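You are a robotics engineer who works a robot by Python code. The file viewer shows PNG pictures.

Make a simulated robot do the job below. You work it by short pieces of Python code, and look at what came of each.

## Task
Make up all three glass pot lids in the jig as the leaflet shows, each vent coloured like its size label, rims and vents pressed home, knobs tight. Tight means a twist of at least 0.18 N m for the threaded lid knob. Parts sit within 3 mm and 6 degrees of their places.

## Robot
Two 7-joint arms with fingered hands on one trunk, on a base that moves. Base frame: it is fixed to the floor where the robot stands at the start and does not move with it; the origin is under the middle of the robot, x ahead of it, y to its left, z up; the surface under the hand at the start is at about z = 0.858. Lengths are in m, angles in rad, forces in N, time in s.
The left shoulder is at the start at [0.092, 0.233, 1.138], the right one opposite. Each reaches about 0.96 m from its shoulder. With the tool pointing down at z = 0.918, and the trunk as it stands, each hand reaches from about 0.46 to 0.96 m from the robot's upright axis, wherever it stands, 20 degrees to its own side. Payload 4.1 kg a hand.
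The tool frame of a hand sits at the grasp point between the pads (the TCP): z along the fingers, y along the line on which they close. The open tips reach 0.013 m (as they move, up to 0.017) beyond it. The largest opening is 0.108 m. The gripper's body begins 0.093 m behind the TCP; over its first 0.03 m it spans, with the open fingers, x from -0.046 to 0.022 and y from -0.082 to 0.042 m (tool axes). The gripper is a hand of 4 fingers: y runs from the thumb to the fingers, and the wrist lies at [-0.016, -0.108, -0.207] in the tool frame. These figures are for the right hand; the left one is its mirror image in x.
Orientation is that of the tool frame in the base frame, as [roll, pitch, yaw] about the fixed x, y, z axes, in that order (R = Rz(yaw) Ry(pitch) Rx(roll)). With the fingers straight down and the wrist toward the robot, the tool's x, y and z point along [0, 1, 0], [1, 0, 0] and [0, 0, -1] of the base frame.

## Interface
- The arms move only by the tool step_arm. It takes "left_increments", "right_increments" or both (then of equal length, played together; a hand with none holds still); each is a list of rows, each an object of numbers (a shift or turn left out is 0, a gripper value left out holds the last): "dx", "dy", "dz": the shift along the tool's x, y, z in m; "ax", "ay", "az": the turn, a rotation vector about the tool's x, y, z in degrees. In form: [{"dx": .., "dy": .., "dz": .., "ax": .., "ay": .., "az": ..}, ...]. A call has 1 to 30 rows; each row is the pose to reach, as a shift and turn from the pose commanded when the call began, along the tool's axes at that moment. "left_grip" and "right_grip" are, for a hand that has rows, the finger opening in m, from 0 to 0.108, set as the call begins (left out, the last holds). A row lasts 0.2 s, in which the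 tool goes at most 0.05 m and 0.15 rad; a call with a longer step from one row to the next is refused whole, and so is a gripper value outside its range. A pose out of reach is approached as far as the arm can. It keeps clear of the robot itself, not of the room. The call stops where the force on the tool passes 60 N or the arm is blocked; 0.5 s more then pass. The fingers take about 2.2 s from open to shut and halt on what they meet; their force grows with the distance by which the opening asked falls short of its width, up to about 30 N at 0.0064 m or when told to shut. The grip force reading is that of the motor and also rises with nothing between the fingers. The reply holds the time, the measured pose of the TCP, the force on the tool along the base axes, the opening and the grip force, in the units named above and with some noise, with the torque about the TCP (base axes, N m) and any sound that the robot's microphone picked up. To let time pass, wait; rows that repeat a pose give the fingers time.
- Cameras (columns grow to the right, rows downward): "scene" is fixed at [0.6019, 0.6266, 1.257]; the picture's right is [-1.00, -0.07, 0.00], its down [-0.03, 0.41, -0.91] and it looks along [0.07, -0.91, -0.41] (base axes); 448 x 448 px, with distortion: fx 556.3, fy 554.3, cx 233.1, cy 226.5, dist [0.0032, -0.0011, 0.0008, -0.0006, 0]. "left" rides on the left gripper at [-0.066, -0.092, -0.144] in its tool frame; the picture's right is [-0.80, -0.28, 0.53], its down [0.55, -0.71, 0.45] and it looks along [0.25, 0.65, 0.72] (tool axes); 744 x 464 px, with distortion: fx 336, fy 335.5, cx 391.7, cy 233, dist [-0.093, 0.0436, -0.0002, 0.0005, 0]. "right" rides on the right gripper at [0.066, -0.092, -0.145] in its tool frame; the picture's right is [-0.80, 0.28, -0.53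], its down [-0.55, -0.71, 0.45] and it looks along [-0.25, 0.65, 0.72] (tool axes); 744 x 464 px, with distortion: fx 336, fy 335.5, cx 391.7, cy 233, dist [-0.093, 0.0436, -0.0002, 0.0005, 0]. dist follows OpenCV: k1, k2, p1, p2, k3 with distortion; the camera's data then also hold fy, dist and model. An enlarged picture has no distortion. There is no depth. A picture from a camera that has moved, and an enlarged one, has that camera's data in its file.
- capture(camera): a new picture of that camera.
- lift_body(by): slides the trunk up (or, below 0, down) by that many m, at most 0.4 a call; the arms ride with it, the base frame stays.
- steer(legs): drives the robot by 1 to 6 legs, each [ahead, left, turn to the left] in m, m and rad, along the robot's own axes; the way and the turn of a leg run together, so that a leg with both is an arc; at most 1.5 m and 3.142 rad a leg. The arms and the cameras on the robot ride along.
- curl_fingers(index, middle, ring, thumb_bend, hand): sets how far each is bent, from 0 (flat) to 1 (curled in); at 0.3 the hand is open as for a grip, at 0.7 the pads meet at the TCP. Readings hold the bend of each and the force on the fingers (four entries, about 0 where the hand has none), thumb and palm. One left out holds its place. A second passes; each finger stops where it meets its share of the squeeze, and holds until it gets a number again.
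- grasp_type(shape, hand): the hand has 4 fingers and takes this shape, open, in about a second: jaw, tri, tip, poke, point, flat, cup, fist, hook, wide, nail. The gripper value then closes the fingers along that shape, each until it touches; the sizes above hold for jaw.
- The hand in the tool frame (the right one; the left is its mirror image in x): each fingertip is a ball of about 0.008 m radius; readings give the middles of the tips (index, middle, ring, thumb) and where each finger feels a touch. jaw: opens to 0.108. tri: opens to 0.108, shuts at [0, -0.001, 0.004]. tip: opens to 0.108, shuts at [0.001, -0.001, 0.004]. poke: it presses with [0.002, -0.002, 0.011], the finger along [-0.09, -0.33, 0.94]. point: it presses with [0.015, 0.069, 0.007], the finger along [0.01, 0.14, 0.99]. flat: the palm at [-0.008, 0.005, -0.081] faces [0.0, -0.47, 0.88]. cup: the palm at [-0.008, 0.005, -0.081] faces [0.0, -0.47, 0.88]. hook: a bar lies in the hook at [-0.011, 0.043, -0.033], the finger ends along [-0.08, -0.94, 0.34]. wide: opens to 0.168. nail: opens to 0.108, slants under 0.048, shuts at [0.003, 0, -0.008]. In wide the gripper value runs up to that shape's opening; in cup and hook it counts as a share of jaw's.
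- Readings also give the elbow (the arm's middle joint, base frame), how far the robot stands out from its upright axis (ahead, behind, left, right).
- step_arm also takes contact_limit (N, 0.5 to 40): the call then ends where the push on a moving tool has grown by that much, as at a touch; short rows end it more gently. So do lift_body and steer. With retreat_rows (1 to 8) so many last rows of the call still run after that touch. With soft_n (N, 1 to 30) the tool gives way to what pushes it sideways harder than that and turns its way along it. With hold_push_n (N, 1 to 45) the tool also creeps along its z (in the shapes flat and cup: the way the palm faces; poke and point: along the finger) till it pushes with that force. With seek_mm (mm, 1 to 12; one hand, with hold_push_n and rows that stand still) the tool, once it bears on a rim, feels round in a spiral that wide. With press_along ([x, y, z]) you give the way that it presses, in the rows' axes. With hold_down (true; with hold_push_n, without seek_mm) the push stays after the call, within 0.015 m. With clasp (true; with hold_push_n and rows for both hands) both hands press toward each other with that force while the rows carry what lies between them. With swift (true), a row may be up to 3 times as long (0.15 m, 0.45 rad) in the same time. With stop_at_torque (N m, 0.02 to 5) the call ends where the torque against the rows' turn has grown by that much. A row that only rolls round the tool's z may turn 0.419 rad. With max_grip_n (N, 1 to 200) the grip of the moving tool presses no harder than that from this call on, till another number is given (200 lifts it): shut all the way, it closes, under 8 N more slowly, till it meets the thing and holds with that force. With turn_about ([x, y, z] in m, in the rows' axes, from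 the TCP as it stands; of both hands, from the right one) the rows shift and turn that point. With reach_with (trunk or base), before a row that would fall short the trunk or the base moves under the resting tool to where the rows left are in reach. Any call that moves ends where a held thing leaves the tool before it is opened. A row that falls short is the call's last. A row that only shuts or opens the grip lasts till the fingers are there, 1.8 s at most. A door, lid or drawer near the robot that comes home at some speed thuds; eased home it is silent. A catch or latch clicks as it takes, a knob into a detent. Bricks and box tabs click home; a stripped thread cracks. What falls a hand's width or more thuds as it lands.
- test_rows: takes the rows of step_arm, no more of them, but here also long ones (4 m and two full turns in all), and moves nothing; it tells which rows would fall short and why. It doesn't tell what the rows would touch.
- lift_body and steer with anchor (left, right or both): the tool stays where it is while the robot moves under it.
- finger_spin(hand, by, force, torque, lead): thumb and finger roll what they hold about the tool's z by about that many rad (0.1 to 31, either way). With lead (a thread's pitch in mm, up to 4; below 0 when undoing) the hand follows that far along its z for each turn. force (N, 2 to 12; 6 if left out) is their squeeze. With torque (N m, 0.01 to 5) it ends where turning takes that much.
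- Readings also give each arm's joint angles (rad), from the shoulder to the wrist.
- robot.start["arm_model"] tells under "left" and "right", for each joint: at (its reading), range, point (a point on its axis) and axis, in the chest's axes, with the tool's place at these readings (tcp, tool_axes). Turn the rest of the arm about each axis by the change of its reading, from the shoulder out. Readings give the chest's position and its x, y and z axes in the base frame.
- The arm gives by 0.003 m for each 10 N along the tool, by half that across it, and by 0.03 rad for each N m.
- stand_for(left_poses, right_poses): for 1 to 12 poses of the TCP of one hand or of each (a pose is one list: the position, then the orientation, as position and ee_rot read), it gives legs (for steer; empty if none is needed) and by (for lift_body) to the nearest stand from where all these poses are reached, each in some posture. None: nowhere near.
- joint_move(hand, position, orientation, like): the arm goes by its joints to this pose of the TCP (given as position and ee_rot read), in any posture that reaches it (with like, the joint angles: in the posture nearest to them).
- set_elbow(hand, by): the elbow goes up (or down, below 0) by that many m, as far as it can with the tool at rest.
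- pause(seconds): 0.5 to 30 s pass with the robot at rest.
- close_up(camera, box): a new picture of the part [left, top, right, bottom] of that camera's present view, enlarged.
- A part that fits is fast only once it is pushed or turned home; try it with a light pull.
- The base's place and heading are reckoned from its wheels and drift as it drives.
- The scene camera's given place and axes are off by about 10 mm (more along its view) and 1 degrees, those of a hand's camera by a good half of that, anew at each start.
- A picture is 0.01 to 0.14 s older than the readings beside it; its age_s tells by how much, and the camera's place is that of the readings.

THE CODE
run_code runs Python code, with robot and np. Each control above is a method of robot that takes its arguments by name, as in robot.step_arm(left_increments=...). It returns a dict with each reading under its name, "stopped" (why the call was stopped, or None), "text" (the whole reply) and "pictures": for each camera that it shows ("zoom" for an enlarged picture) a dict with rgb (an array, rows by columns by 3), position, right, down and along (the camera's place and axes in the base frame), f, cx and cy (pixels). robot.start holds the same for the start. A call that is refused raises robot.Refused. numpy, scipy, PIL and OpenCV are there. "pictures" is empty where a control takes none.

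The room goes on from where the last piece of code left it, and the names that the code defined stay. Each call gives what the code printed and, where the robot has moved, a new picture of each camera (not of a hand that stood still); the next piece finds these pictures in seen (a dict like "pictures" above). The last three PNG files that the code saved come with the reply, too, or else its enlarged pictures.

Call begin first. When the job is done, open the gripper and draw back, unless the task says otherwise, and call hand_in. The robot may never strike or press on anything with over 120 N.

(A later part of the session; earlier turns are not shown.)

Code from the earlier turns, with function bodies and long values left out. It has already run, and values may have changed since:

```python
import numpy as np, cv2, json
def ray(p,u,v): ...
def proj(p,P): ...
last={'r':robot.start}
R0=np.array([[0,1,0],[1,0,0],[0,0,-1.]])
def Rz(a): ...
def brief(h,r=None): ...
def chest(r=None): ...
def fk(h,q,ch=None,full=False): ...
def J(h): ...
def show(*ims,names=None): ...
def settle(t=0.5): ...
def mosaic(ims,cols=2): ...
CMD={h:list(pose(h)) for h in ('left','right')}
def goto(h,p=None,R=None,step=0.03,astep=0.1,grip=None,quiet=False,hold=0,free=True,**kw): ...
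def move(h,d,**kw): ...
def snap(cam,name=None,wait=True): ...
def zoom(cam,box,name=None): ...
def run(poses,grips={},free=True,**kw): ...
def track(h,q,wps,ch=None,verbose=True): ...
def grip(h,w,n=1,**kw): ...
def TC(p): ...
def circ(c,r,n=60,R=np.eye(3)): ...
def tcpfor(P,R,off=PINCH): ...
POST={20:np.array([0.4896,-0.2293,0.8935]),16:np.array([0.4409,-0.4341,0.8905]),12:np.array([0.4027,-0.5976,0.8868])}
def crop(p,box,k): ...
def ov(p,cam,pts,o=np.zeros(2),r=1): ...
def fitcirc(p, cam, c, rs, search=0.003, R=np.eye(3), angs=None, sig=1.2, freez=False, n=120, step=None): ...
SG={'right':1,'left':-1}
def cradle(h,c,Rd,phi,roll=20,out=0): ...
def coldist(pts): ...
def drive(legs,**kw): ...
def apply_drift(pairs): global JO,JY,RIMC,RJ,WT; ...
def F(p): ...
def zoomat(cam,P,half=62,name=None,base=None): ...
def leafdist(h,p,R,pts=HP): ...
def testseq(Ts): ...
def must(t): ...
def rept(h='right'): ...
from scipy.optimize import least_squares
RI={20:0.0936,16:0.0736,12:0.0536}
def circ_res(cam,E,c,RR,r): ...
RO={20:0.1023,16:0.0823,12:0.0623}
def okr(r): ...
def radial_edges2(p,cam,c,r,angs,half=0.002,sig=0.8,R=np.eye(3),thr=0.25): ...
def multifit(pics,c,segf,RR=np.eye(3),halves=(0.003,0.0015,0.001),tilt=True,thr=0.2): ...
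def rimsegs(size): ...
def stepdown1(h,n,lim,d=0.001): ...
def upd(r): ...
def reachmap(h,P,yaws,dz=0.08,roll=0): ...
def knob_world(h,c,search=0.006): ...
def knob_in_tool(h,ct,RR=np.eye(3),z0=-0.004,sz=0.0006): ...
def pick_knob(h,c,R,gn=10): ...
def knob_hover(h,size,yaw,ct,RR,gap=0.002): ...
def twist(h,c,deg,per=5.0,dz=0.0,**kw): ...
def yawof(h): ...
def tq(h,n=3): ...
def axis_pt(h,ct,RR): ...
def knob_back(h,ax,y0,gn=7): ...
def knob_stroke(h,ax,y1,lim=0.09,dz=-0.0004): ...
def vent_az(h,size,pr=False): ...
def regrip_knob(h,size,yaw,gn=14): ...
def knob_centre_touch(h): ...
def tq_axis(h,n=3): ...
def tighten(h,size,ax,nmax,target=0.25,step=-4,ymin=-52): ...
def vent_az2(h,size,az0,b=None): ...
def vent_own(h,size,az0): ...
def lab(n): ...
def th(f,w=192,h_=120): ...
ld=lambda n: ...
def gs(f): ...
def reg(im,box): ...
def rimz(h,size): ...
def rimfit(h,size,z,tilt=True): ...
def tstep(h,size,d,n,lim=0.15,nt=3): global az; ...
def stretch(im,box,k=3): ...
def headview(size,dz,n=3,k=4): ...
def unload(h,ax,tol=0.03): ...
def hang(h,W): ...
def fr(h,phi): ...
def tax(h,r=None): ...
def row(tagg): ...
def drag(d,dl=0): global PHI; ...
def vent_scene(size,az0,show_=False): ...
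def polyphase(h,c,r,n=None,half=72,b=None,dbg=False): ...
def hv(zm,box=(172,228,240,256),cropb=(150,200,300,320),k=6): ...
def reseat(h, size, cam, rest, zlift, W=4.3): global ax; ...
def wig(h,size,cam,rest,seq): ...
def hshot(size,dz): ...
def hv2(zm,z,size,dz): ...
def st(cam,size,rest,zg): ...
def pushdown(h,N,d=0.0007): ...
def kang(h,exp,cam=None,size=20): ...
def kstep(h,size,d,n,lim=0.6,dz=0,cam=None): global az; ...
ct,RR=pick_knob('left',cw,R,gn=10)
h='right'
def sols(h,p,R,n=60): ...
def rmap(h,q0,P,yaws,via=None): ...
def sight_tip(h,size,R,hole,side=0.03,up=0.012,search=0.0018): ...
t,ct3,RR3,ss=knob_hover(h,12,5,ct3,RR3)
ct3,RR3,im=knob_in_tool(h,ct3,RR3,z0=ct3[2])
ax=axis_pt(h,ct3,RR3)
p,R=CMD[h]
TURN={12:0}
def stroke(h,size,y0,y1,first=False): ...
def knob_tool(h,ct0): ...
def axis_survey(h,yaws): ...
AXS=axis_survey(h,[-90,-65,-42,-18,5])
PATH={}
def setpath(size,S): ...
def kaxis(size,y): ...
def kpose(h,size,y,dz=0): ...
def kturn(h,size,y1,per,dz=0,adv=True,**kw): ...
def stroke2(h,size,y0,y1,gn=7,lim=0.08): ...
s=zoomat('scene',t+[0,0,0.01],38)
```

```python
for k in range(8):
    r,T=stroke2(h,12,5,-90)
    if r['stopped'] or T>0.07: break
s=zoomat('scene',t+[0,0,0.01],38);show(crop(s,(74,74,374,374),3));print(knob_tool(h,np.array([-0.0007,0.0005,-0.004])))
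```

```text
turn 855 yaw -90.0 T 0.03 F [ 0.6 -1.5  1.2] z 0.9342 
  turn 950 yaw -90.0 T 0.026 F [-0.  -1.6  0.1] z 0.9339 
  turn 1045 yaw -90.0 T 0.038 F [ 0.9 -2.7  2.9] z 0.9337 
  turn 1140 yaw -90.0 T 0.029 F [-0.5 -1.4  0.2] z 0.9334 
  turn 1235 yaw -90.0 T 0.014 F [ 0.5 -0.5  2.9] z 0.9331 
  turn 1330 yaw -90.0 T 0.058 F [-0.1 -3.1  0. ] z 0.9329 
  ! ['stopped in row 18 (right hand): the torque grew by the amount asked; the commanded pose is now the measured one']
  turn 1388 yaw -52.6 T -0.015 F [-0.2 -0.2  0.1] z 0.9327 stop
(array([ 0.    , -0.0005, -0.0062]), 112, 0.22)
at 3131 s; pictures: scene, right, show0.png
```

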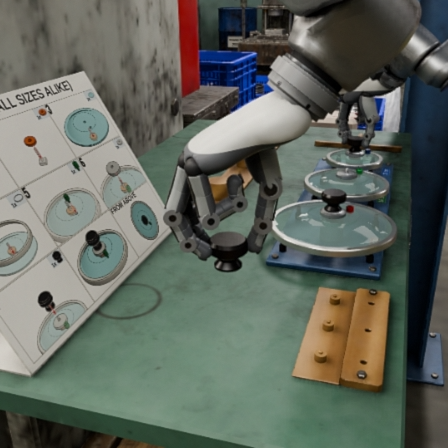

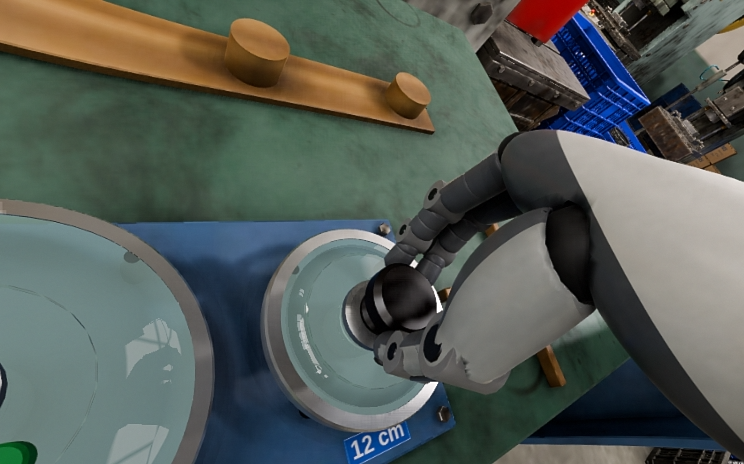

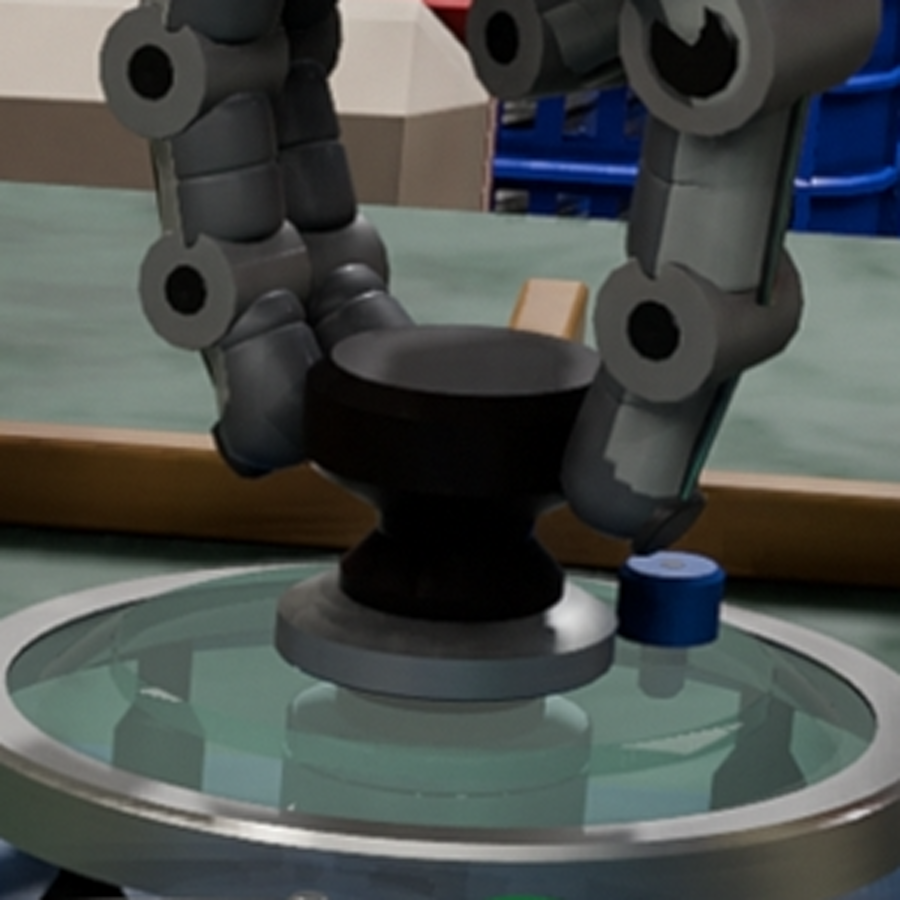

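```python
grip(h,0.05,n=2);grip(h,0.05,n=1);settle()
okr(move(h,[0,0,0.05],step=0.008,quiet=True));okr(goto(h,CMD[h][0]+[0,-0.02,0.02],Rz(0)@R0,quiet=True));vent_az2(h,12,-148)
r=last['r']; print(r['robot x, y, heading'],[ (k,r[k]) for k in r if 'stands' in k or 'trunk' in k])
B0=np.array(r['robot x, y, heading'])
def chest_at(b,dz=0):
    t_,R_=chest();Rr=Rz(np.degrees(b[2]-B0[2]));return (np.r_[b[:2],dz]+Rr@(t_-np.r_[B0[:2],0]),Rr@R_)
def solve_at(h,ch,p,R,q0):
    o=track(h,q0,[(p+[0,0,0.08],R),(p,R)],ch=ch,verbose=False);return max(o[0][1],o[1][1]),min(o[0][2],o[1][2]),o[1][0]
qL=np.array(J('left'));qR=np.array([1.5,1.3,-1.38,1.4,1.4,-1.2,0.7]);print(qL)
for b in ([-0.078,-0.194,-0.513],[-0.10,-0.22,-0.56],[-0.12,-0.25,-0.5]):
    ch=chest_at(np.array(b));print(b)
    for size in (16,12):
        P=POST[size]+[0,0,0.043];cc=np.r_[POST[size][:2],0.8855]
        print(' ',size,'L knob',[(y,round(solve_at('left',ch,P,Rz(y)@R0,qL)[1],2)) for y in range(-75,46,15)])
        print(' ',size,'R knob',[(y,round(solve_at('right',ch,P,Rz(y)@R0,qR)[1],2)) for y in range(-90,46,15)])
        print(' ',size,'R rim',[(y,round(solve_at('right',ch,*cradle('right',cc,RO[size],y,20,0),qR)[1],2)) for y in range(-45,76,15)])
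        print(' ',size,'L rim',[(y,round(solve_at('left',ch,*cradle('left',cc,RO[size],y,20,0),qL)[1],2)) for y in range(-90,46,15)])
```

```text
vent az -147.6 r 0.0309 1.12 rim [ 0.4052 -0.5957  0.8894] [ 0.3 -0.1]
[-0.0052, 0.0021, 0.009] [('trunk travel left (down, up)', [-0.609, 0.331]), ('stands out', [0.698, 0.289, 0.492, 0.671])]
[ 1.927  1.012 -1.635  1.756 -1.77   1.243 -1.766]
[-0.078, -0.194, -0.513]
  16 L knob [(-75, np.float64(0.26)), (-60, np.float64(0.58)), (-45, np.float64(0.55)), (-30, np.float64(0.56)), (-15, np.float64(0.6)), (0, np.float64(0.53)), (15, np.float64(0.46)), (30, np.float64(0.4)), (45, np.float64(0.34))]
  16 R knob [(-90, np.float64(0.27)), (-75, np.float64(0.38)), (-60, np.float64(0.5)), (-45, np.float64(0.43)), (-30, np.float64(0.38)), (-15, np.float64(0.36)), (0, np.float64(0.36)), (15, np.float64(0.39)), (30, np.float64(0.43)), (45, np.float64(0.51))]
  16 R rim [(-45, np.float64(0.09)), (-30, np.float64(0.17)), (-15, np.float64(0.28)), (0, np.float64(0.43)), (15, np.float64(0.61)), (30, np.float64(0.82)), (45, np.float64(0.74)), (60, np.float64(0.55)), (75, np.float64(0.37))]
  16 L rim [(-90, np.float64(0.0)), (-75, np.float64(0.0)), (-60, np.float64(0.26)), (-45, np.float64(0.62)), (-30, np.float64(0.44)), (-15, np.float64(0.31)), (0, np.float64(0.25)), (15, np.float64(0.28)), (30, np.float64(0.37)), (45, np.float64(0.46))]
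  12 L knob [(-75, np.float64(0.34)), (-60, np.float64(0.72)), (-45, np.float64(0.89)), (-30, np.float64(0.76)), (-15, np.float64(0.65)), (0, np.float64(0.54)), (15, np.float64(0.43)), (30, np.float64(0.32)), (45, np.float64(0.21))]
  12 R knob [(-90, np.float64(0.36)), (-75, np.float64(0.42)), (-60, np.float64(0.37)), (-45, np.float64(0.32)), (-30, np.float64(0.31)), (-15, np.float64(0.31)), (0, np.float64(0.34)), (15, np.float64(0.39)), (30, np.float64(0.47)), (45, np.float64(0.57))]
  12 R rim [(-45, np.float64(0.15)), (-30, np.float64(0.26)), (-15, np.float64(0.39)), (0, np.float64(0.55)), (15, np.float64(0.75)), (30, np.float64(0.76)), (45, np.float64(0.57)), (60, np.float64(0.4)), (75, np.float64(0.23))]
  12 L rim [(-90, np.float64(0.0)), (-75, np.float64(0.0)), (-60, np.float64(0.46)), (-45, np.float64(0.9)), (-30, np.float64(0.76)), (-15, np.float64(0.7)), (0, np.float64(0.69)), (15, np.float64(0.59)), (30, np.float64(0.52)), (45, np.float64(0.44))]
[-0.1, -0.22, -0.56]
  16 L knob [(-75, np.float64(0.18)), (-60, np.float64(0.54)), (-45, np.float64(0.5)), (-30, np.float64(0.5)), (-15, np.float64(0.53)), (0, np.float64(0.52)), (15, np.float64(0.45)), (30, np.float64(0.39)), (45, np.float64(0.33))]
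  16 R knob [(-90, np.float64(0.33)), (-75, np.float64(0.44)), (-60, np.float64(0.51)), (-45, np.float64(0.55)), (-30, np.float64(0.52)), (-15, np.float64(0.49)), (0, np.float64(0.48)), (15, np.float64(0.5)), (30, np.float64(0.55)), (45, np.float64(0.63))]
  16 R rim [(-45, np.float64(0.2)), (-30, np.float64(0.27)), (-15, np.float64(0.38)), (0, np.float64(0.52)), (15, np.float64(0.71)), (30, np.float64(0.91)), (45, np.float64(0.72)), (60, np.float64(0.53)), (75, np.float64(0.25))]
  16 L rim [(-90, np.float64(0.0)), (-75, np.float64(0.0)), (-60, np.float64(0.15)), (-45, np.float64(0.61)), (-30, np.float64(0.43)), (-15, np.float64(0.28)), (0, np.float64(0.2)), (15, np.float64(0.21)), (30, np.float64(0.29)), (45, np.float64(0.41))]
  12 L knob [(-75, np.float64(0.32)), (-60, np.float64(0.71)), (-45, np.float64(0.88)), (-30, np.float64(0.75)), (-15, np.float64(0.64)), (0, np.float64(0.53)), (15, np.float64(0.44)), (30, np.float64(0.35)), (45, np.float64(0.25))]
  12 R knob [(-90, np.float64(0.39)), (-75, np.float64(0.45)), (-60, np.float64(0.48)), (-45, np.float64(0.42)), (-30, np.float64(0.4)), (-15, np.float64(0.4)), (0, np.float64(0.42)), (15, np.float64(0.47)), (30, np.float64(0.54)), (45, np.float64(0.65))]
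  12 R rim [(-45, np.float64(0.22)), (-30, np.float64(0.32)), (-15, np.float64(0.44)), (0, np.float64(0.61)), (15, np.float64(0.81)), (30, np.float64(0.76)), (45, np.float64(0.57)), (60, np.float64(0.38)), (75, np.float64(0.18))]
  12 L rim [(-90, np.float64(0.0)), (-75, np.float64(0.0)), (-60, np.float64(0.42)), (-45, np.float64(0.84)), (-30, np.float64(0.69)), (-15, np.float64(0.62)), (0, np.float64(0.62)), (15, np.float64(0.58)), (30, np.float64(0.51)), (45, np.float64(0.45))]
[-0.12, -0.25, -0.5]
  16 L knob [(-75, np.float64(0.07)), (-60, np.float64(0.47)), (-45, np.float64(0.53)), (-30, np.float64(0.52)), (-15, np.float64(0.55)), (0, np.float64(0.55)), (15, np.float64(0.47)), (30, np.float64(0.4)), (45, np.float64(0.34))]
  16 R knob [(-90, np.float64(0.33)), (-75, np.float64(0.44)), (-60, np.float64(0.5)), (-45, np.float64(0.54)), (-30, np.float64(0.56)), (-15, np.float64(0.52)), (0, np.float64(0.51)), (15, np.float64(0.53)), (30, np.float64(0.57)), (45, np.float64(0.64))]
  16 R rim [(-45, np.float64(0.22)), (-30, np.float64(0.27)), (-15, np.float64(0.38)), (0, np.float64(0.52)), (15, np.float64(0.7)), (30, np.float64(0.92)), (45, np.float64(0.75)), (60, np.float64(0.56)), (75, np.float64(0.26))]
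  16 L rim [(-90, np.float64(0.0)), (-75, np.float64(0.0)), (-60, np.float64(0.03)), (-45, np.float64(0.5)), (-30, np.float64(0.5)), (-15, np.float64(0.34)), (0, np.float64(0.24)), (15, np.float64(0.23)), (30, np.float64(0.29)), (45, np.float64(0.4))]
  12 L knob [(-75, np.float64(0.23)), (-60, np.float64(0.63)), (-45, np.float64(0.89)), (-30, np.float64(0.78)), (-15, np.float64(0.66)), (0, np.float64(0.56)), (15, np.float64(0.46)), (30, np.float64(0.37)), (45, np.float64(0.27))]
  12 R knob [(-90, np.float64(0.35)), (-75, np.float64(0.44)), (-60, np.float64(0.47)), (-45, np.float64(0.43)), (-30, np.float64(0.4)), (-15, np.float64(0.39)), (0, np.float64(0.41)), (15, np.float64(0.45)), (30, np.float64(0.52)), (45, np.float64(0.62))]
  12 R rim [(-45, np.float64(0.2)), (-30, np.float64(0.29)), (-15, np.float64(0.41)), (0, np.float64(0.56)), (15, np.float64(0.76)), (30, np.float64(0.81)), (45, np.float64(0.61)), (60, np.float64(0.43)), (75, np.float64(0.24))]
  12 L rim [(-90, np.float64(0.0)), (-75, np.float64(0.0)), (-60, np.float64(0.31)), (-45, np.float64(0.84)), (-30, np.float64(0.72)), (-15, np.float64(0.63)), (0, np.float64(0.61)), (15, np.float64(0.6)), (30, np.float64(0.53)), (45, np.float64(0.46))]
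at 3139 s; pictures: scene, right, 5135_zoom.png, 5136_zoom.png
```

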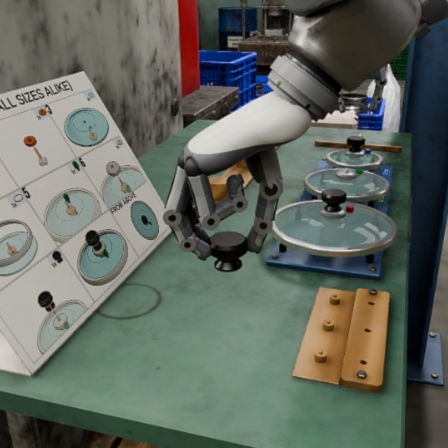

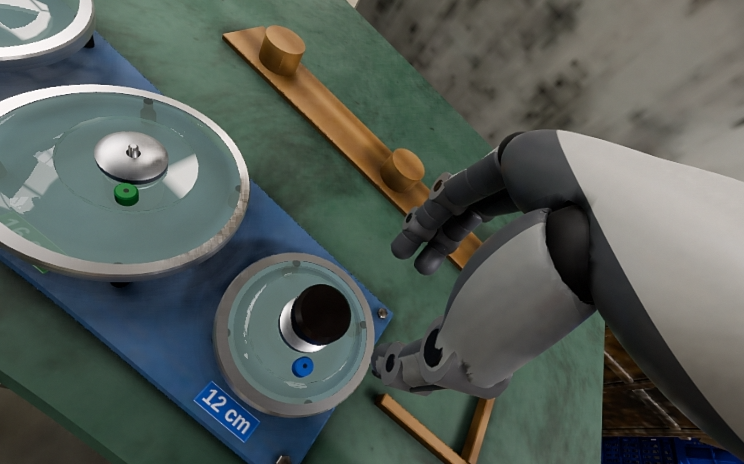

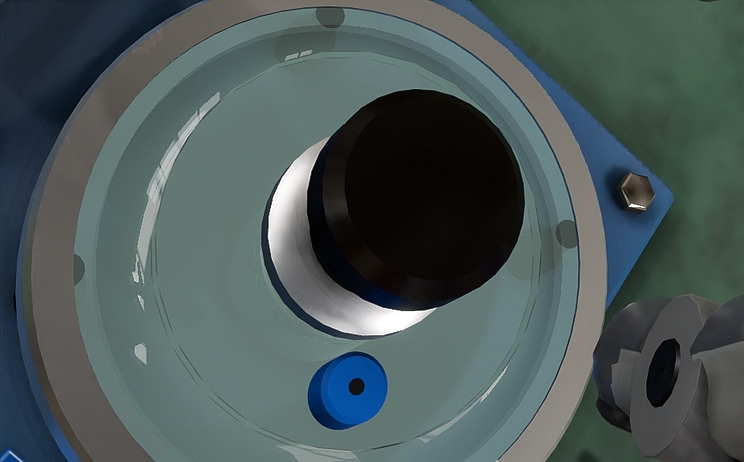

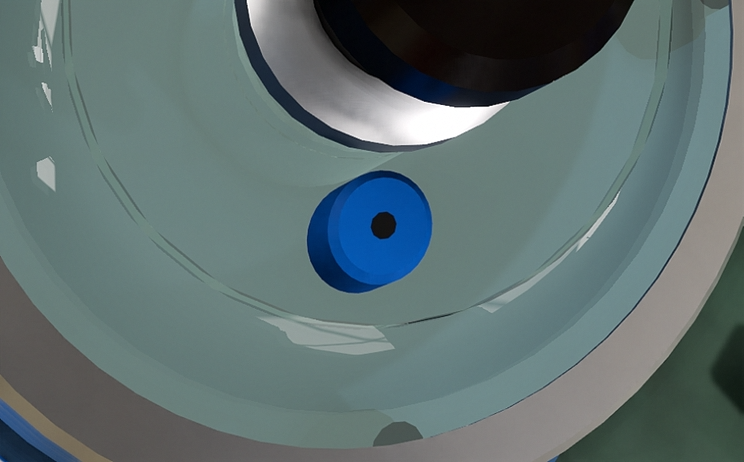

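```python
W=[(np.array([0.50,-0.55,1.08]),Rz(0)@R0),(np.array([0.64,-0.28,1.10]),Rz(10)@R0)]
must(testseq([{'right':w} for w in W]));print([round(leafdist('right',*w),3) for w in W])
okr(goto('right',*W[0],quiet=True));okr(goto('right',*W[1]));okr(move('left',[0,0,0.03],quiet=True))
r=last['r'];print(r['right_elbow'],r['left_elbow'],r['stands out'])
B1=np.array([-0.078,-0.194,-0.513]);B0=np.array(r['robot x, y, heading'])
d=Rz(-np.degrees(B0[2]))@np.r_[B1[:2]-B0[:2],0]
for s in (0.5,1.0):
    Rr=Rz(np.degrees(B1[2]-B0[2])*s);pts=fk('right',J('right'),None,True)[2];pts=np.vstack([pts,CMD['right'][0]]);Wd=(pts-np.r_[B0[:2],0])@Rr.T+np.r_[B1[:2],0];print('column',round(coldist(Wd),2),Wd[3].round(2),Wd[-1].round(2))
drive([[float(d[0]),float(d[1]),0.0],[0.0,0.0,float(B1[2]-B0[2])]]);brief('left');brief('right')
```

```text
(6, 'every row is in reach')
[np.float64(0.382), np.float64(0.179)]
right t 3143.7 pos [0.6391, -0.2783, 1.0994] rpy [-179.7    0.2  100. ] F [-0.3, -0.2, -0.4] T [0.0, 0.03, 0.0] w 0.0494 gf 0.0 ff [0.1, 0.0, 0.0, 0.1, 0.0, 0.0] stop None
[0.31, -0.5414, 1.1791] [0.3703, 0.4161, 1.3103] [0.715, 0.289, 0.494, 0.616]
column 0.17 [ 0.09 -0.8   1.18] [ 0.47 -0.63  1.1 ]
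column 0.16 [-0.07 -0.82  1.18] [ 0.34 -0.76  1.1 ]
base [-0.0803, -0.1988, -0.52] elbows [-0.0767, -0.8232, 1.177] [0.4544, -0.0212, 1.3134]
left t 3148.8 pos [0.5359, -0.4064, 1.0481] rpy [179.9  -0.1  69.9] F [0.0, -0.02, -0.07] T [0.0, -0.01, 0.01] w 0.0315 gf 10.0 ff [5.2, 4.6, 0.1, 0.1, 8.3, 0.1] stop None
right t 3148.8 pos [0.3412, -0.7603, 1.0987] rpy [-179.9    0.2   70. ] F [-0.4, 0.11, 0.3] T [0.01, 0.04, 0.01] w 0.0494 gf 0.1 ff [0.0, 0.0, 0.0, 0.1, 0.0, 0.0] stop None
at 3149 s; pictures: scene, right, left
```

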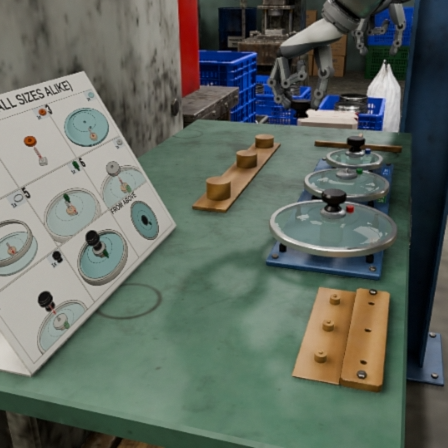

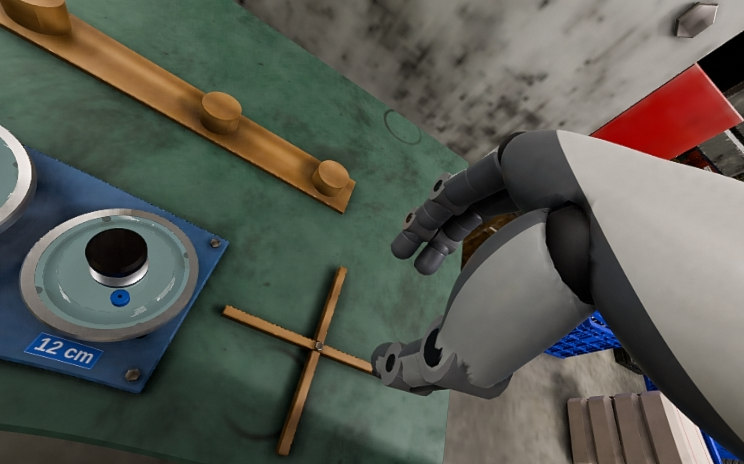

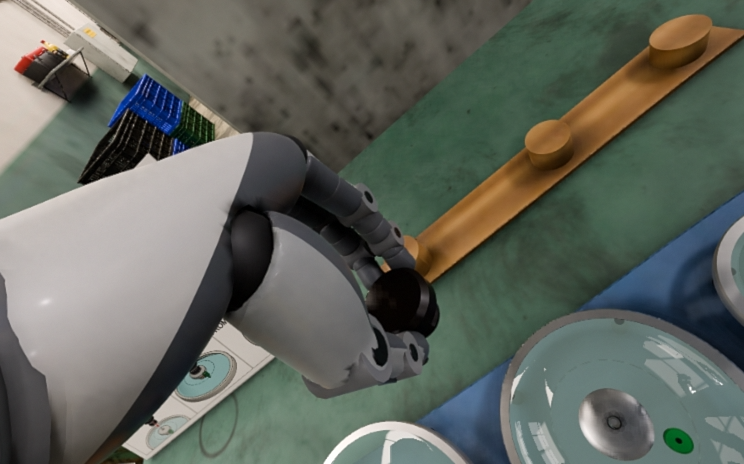

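```python
h='left'
def rimwide(h,size):
    b=snap(h);c0=np.r_[POST[size][:2],0.889];k,sc=fitcirc(b,F(b),c0,[(RI[size],0),(RO[size]-0.0003,-0.0008)],0.02,step=0.001)
    c,RR_,st_,O=multifit([b],k,rimsegs(size),halves=(0.003,0.0015,0.001),tilt=False);print(size,c.round(4),((c-c0)*1000).round(1),round(sc,2),st_);return c,ov(b,F(b),circ(c,RI[size],60),r=0.8)
M={};ims=[]
for size in (20,16,12):
    R=Rz(-10)@R0;p=np.r_[POST[size][:2],1.02]+Rz(-10)@[-0.01,0.045,0]
    must(testseq([{h:(p,R)}]));okr(goto(h,p,R,step=0.025,quiet=True));M[size],im=rimwide(h,size);ims.append(im)
show(mosaic(ims))
```

```text
(3, 'every row is in reach')
20 [ 0.4875 -0.2293  0.8909] [-2.  -4.   1.9] 0.89 [(70, -0.01, 0.14), (77, -0.01, 0.27)]
(3, 'every row is in reach')
16 [ 0.4404 -0.4335  0.8912] [-1.8 -3.   2.2] 1.0 [(82, 0.0, 0.18), (73, -0.01, 0.28)]
(3, 'every row is in reach')
12 [ 0.4013 -0.5981  0.8908] [-2.9 -2.3  1.8] 0.94 [(89, 0.02, 0.21), (62, 0.01, 0.28)]
at 3159 s; pictures: scene, left, show0.png
```

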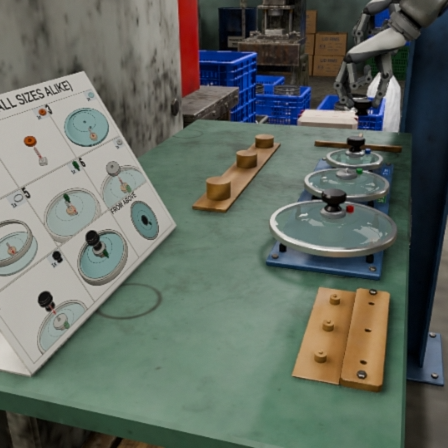

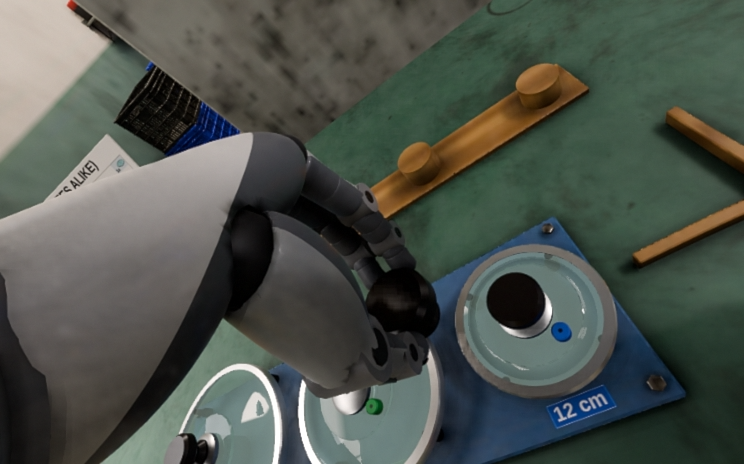

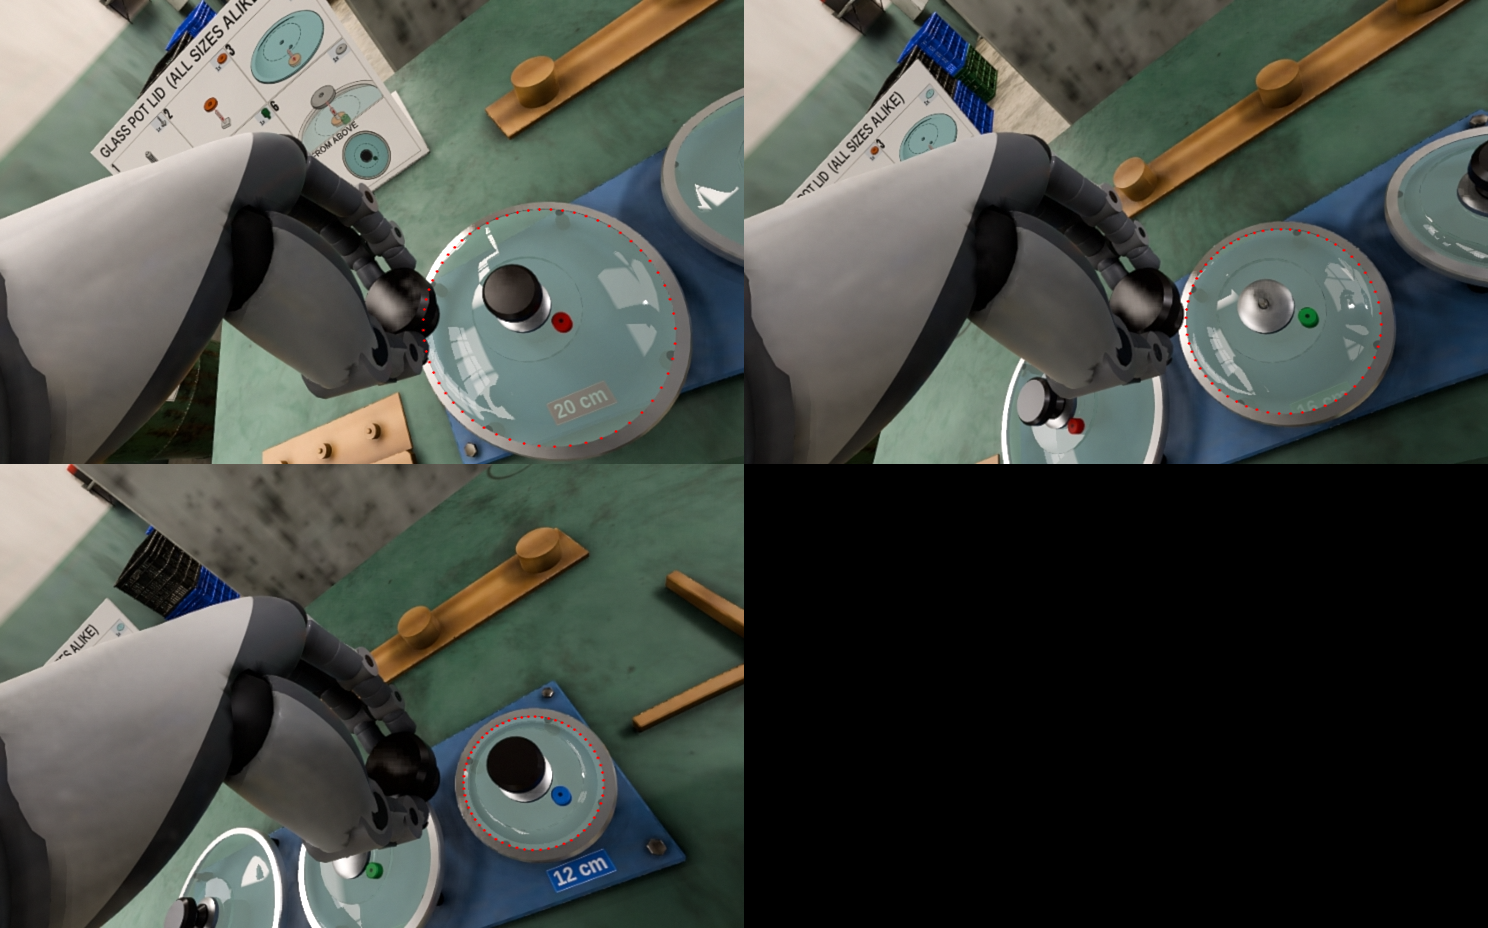

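```python
apply_drift([(POST[s].copy(),M[s]) for s in (20,16,12)]);print(POST)
R=Rz(30)@R0;p=np.r_[POST[16][:2],1.01]+R[:,0]*0.03
must(testseq([{h:(p,R)}]));okr(goto(h,p,R,step=0.025,quiet=True));vent_az2(h,16,-140)
t,ct,RR,ss=knob_hover(h,16,30,ct,RR)
```

```text
drift -0.18521164873115487 [-0.0009 -0.0017  0.    ]
{20: array([ 0.4879, -0.2285,  0.895 ]), 16: array([ 0.4399, -0.4336,  0.8911]), 12: array([ 0.4013, -0.5988,  0.887 ])}
(3, 'every row is in reach')
  vent az -135.1 r 0.0312 1.11 rim [ 0.4403 -0.4338  0.8912] [ 0.4 -0.4]
(3, 'every row is in reach')
  tip [ 0.4407 -0.4323  0.9156] vs [ 0.4399 -0.4336  0.9154] washer [ 0.4399 -0.4344  0.9031] score 1.3 [[-24.2, 0.9, 32.5], [-24.3, 0.9, 32.5]]
  knob in tool [ 1.03  0.35 -4.58] tilt [ 0.2 -1.3] score 0.67 res 0.18 [55, 29, 15]
at 3168 s; pictures: scene, left, show0.png, show1.png
```

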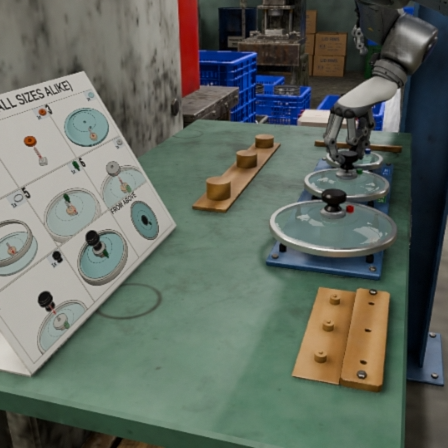

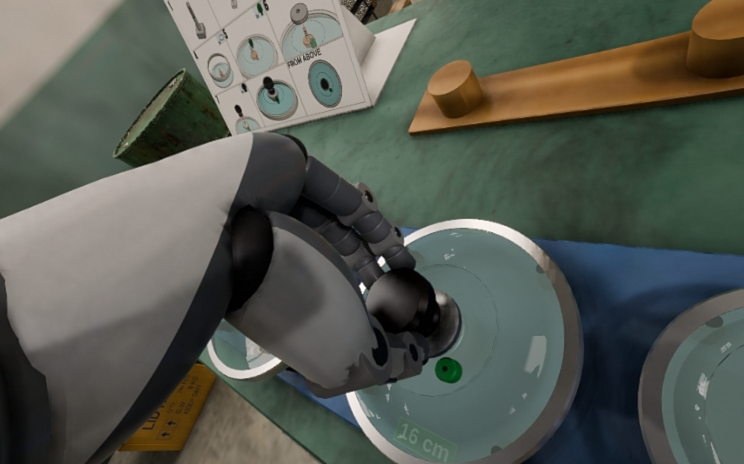

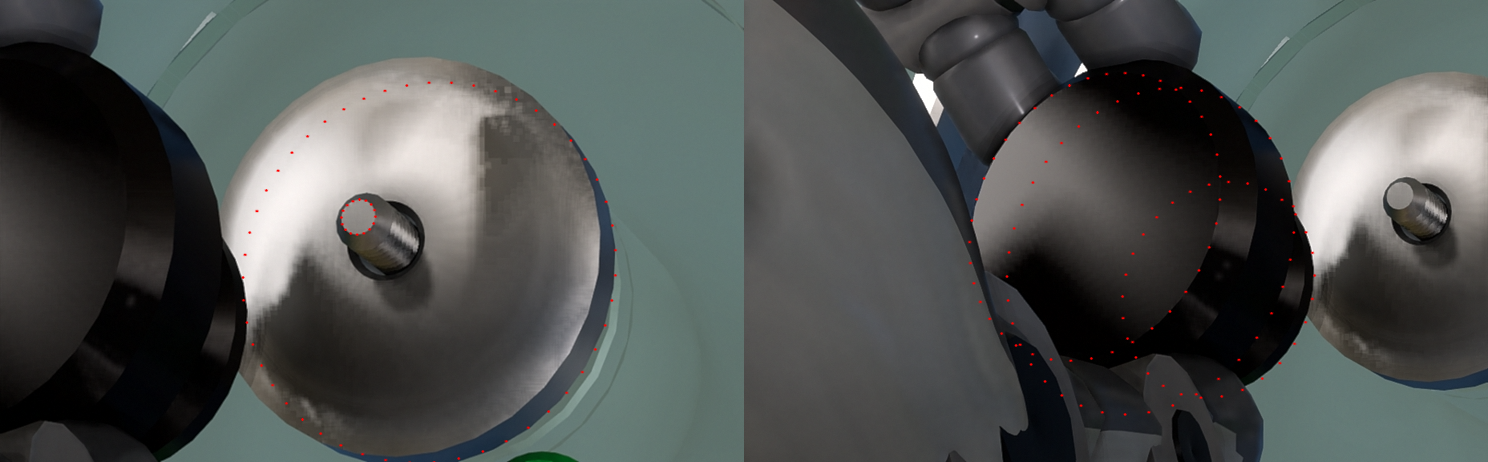

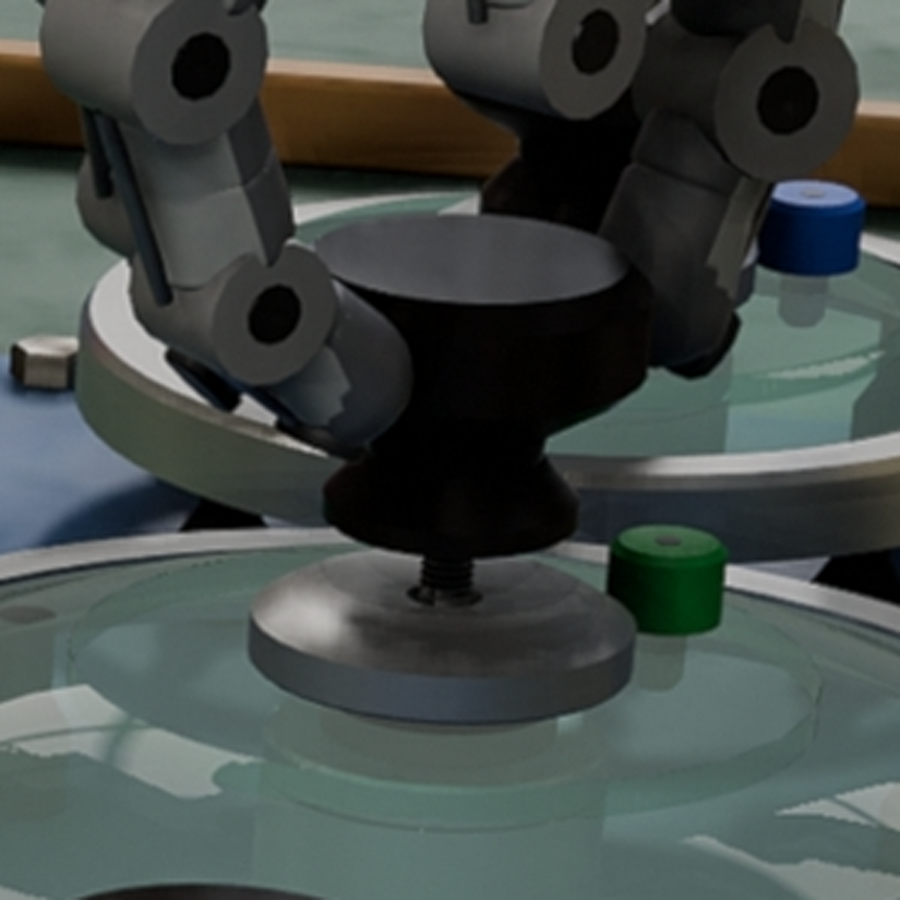

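```python
z0=CMD[h][0][2];stepdown1(h,11,2.0);print('down',(z0-CMD[h][0][2])*1000);rept(h)
ct,RR,im=knob_in_tool(h,ct,RR,z0=ct[2])
s=zoomat('scene',t+[0,0,0.01],38);show(im,crop(s,(74,74,374,374),3))
```

```text
0.942 [-0.11, -0.16, -0.1]
   0.941 [-0.36, -0.05, -0.11]
   0.94 [-0.18, 0.4, -0.65]
   0.939 [-0.04, 0.28, -0.52]
   0.938 [-0.51, 0.24, -0.67]
   0.937 [-0.01, 0.33, -0.8]
   0.936 [-0.83, -0.09, 2.0]
   0.935 [-1.04, 0.41, 4.48]
down 8.000000000000007
  F [-1.04, 0.41, 4.48] w 0.032 gf 9.4 ff [5.1, 5.3, 0.0, 0.0, 10.0, 0.0]
     index tip [-10.1  21.5   4. ] touch [-7.9 16.7  4.3] rel [ 2.2 -4.8  0.3]
     middle tip [10.3 22.   3.8] touch [ 7.4 17.8  3.7] rel [-2.9 -4.2 -0.1]
     thumb tip [  2.5 -26.    2.5] touch [  2.6 -19.8   2.3] rel [ 0.1  6.2 -0.2]
  knob in tool [ 0.95 -0.29 -5.4 ] tilt [ 0.8 -0.9] score 0.78 res 0.25 [53, 30, 17]
at 3179 s; pictures: scene, left, show0.png, show1.png
```

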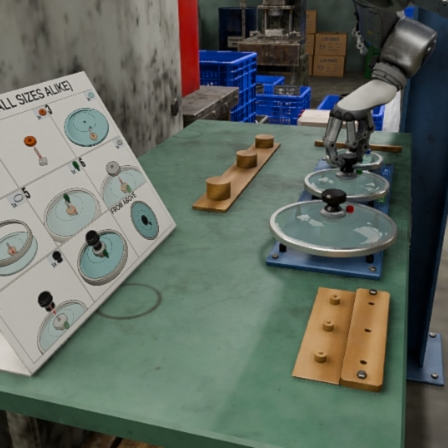

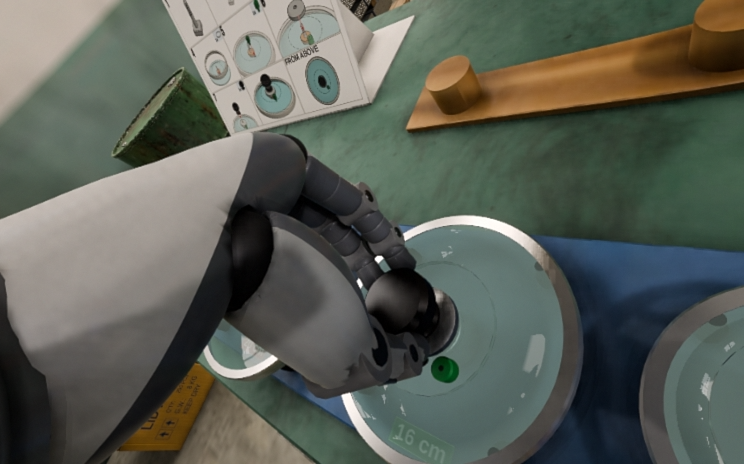

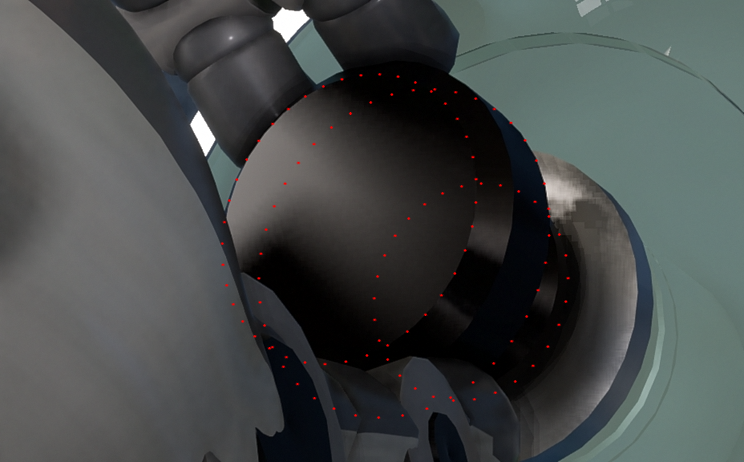

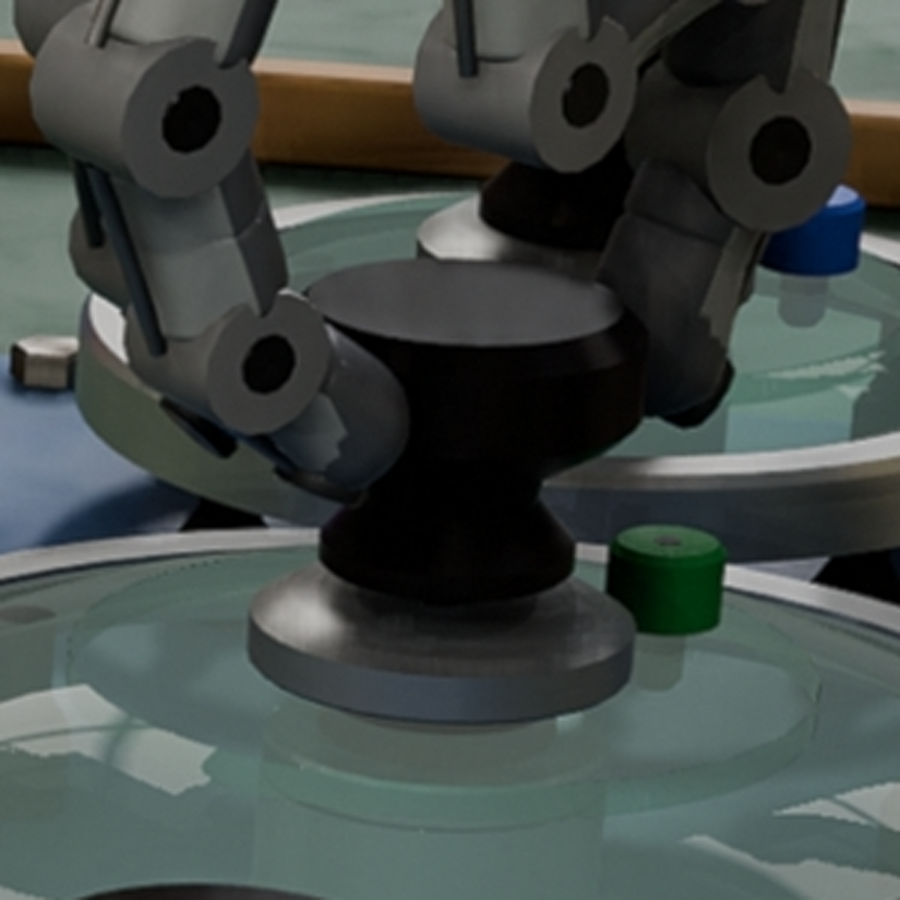

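```python
move(h,[0,0,0.0005],quiet=True,free=False)
ax=axis_pt(h,ct,RR);p,R=CMD[h];must(testseq([{h:(ax+Rz(a)@(p-ax),Rz(a)@R)} for a in (-25,-50,-75,-92)]))
grip(h,0.0,n=1,max_grip_n=7);TURN[16]=0
stroke(h,16,30,-60,True)
grip(h,0.048,n=2);grip(h,0.048,n=1);settle()
AXS=axis_survey(h,[-60,-36,-12,12,35]);setpath(16,AXS)
for k in range(6):
    r,T=stroke2(h,16,35,-60)
    if r['stopped'] or T>0.08: break
s=zoomat('scene',t+[0,0,0.01],38);show(crop(s,(74,74,374,374),3))
```

```text
(7, 'every row is in reach')
  yaw -60.0 T [-0.005  0.025  0.025] F [-0.82 -0.63  3.85] z 0.9353 
   -60 [ 0.7  0.5 -3.9] 113 0.62 [ 440.2 -433.4  939.2]
   -36 [ 1.6  1.1 -5.2] 109 0.47 [ 441.5 -432.8  940.5]
   -12 [ 2.2  0.1 -5.8] 103 0.45 [ 440.7 -431.4  941.1]
   12 [ 1.9  1.  -5.1] 110 0.75 [ 441.2 -431.4  940.3]
   35 [ 2.6  1.6 -4.7] 114 0.3 [ 440.8 -430.2  940. ]
  turn 185 yaw -60.0 T 0.01 F [1.2 0.2 1.3] z 0.94 
  turn 280 yaw -60.0 T 0.058 F [ 2.  -0.9 -0.1] z 0.9397 
  turn 375 yaw -60.0 T 0.006 F [ 0.9 -2.2 -0.2] z 0.9394 
  turn 470 yaw -60.0 T 0.009 F [ 1.3 -1.9 -0.3] z 0.9392 
  turn 565 yaw -60.0 T 0.033 F [2.2 0.5 2.5] z 0.9389 
  turn 660 yaw -60.0 T -0.016 F [ 1.9 -0.7  0.7] z 0.9386
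at 3280 s; pictures: scene, left, show0.png
```

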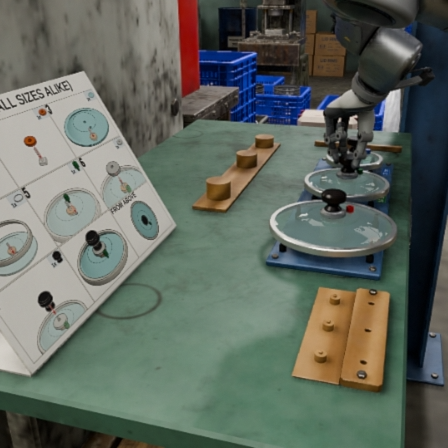

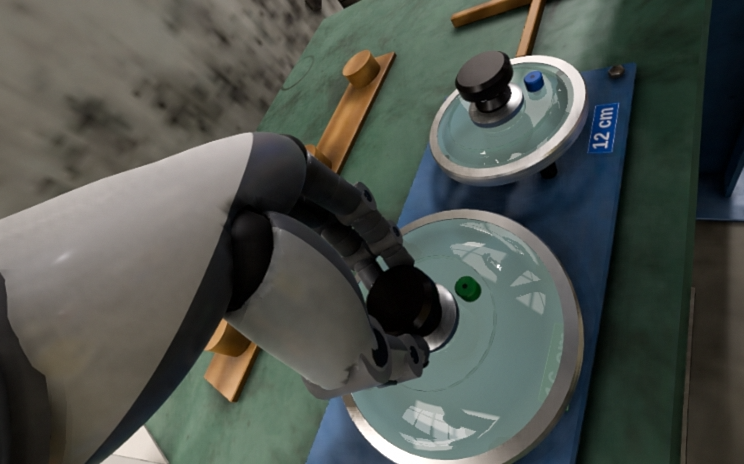

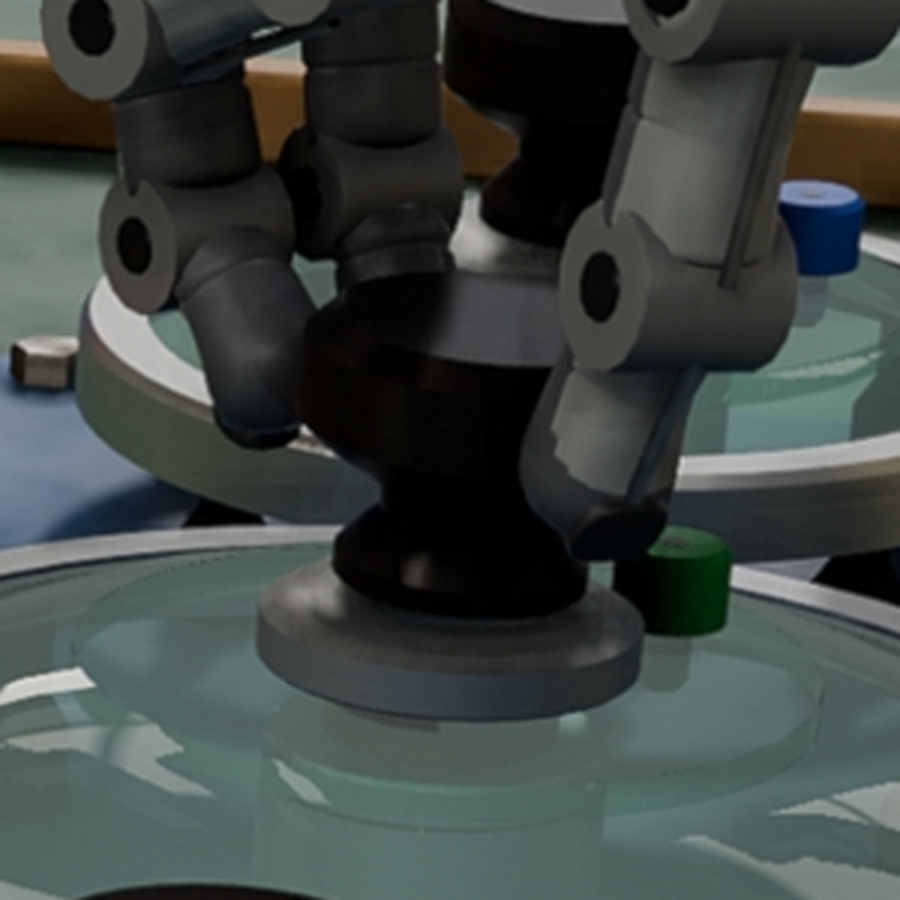

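```python
zk=PATH[16]['z'];setpath(16,{y:w+np.array([0.0012,-0.0006,0])*(35-y)/95 for y,w in AXS.items()});PATH[16]['z']=zk
for k in range(6):
    r,T=stroke2(h,16,35,-60)
    if r['stopped'] or T>0.07: break
grip(h,0.047,n=2);grip(h,0.047,n=1);okr(kturn(h,16,0,12,adv=False));vent_az2(h,16,-138)
s=zoomat('scene',t+[0,0,0.01],38);show(crop(s,(74,74,374,374),3))
c16=np.r_[POST[16][:2],0.8865]
for phi in (20,30,40):
    p,R=cradle('right',c16,0.0823,phi,20,0)
    o=track('right',J('right'),[(p+[0.03,-0.06,0.13],R),(p,R)],verbose=False);pts=fk('right',o[-1][0],None,True)[2]
    print(phi,p.round(3),[(round(float(x[1]),3),round(float(x[2]),2)) for x in o],pts[3].round(2),round(coldist(pts),2))
```

```text
turn 755 yaw -60.0 T 0.053 F [-0.8  0.  -0. ] z 0.9384 
  turn 850 yaw -60.0 T 0.037 F [1.  0.8 0. ] z 0.9381 
  turn 945 yaw -60.0 T 0.002 F [ 1.8 -0.4  2.3] z 0.9378 
  turn 1040 yaw -60.0 T -0.018 F [-0.9 -0.6  0.1] z 0.9376 
  turn 1135 yaw -60.0 T 0.007 F [1.1 1.  0.3] z 0.9373 
  turn 1230 yaw -60.0 T 0.025 F [-1.8  1.  -0.1] z 0.937 
  vent az -138.5 r 0.0309 0.94 rim [ 0.4405 -0.4325  0.89  ] [-0.3 -0.1]
20 [ 0.468 -0.51   0.891] [(0.0, 0.87), (0.0, 0.67)] [ 0.08 -0.77  1.05] 0.2
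30 [ 0.48  -0.504  0.891] [(0.0, 0.76), (0.0, 0.81)] [ 0.11 -0.75  1.04] 0.22
40 [ 0.492 -0.496  0.891] [(0.0, 0.64), (0.0, 0.84)] [ 0.13 -0.73  1.04] 0.25
at 3368 s; pictures: scene, left, show0.png
```

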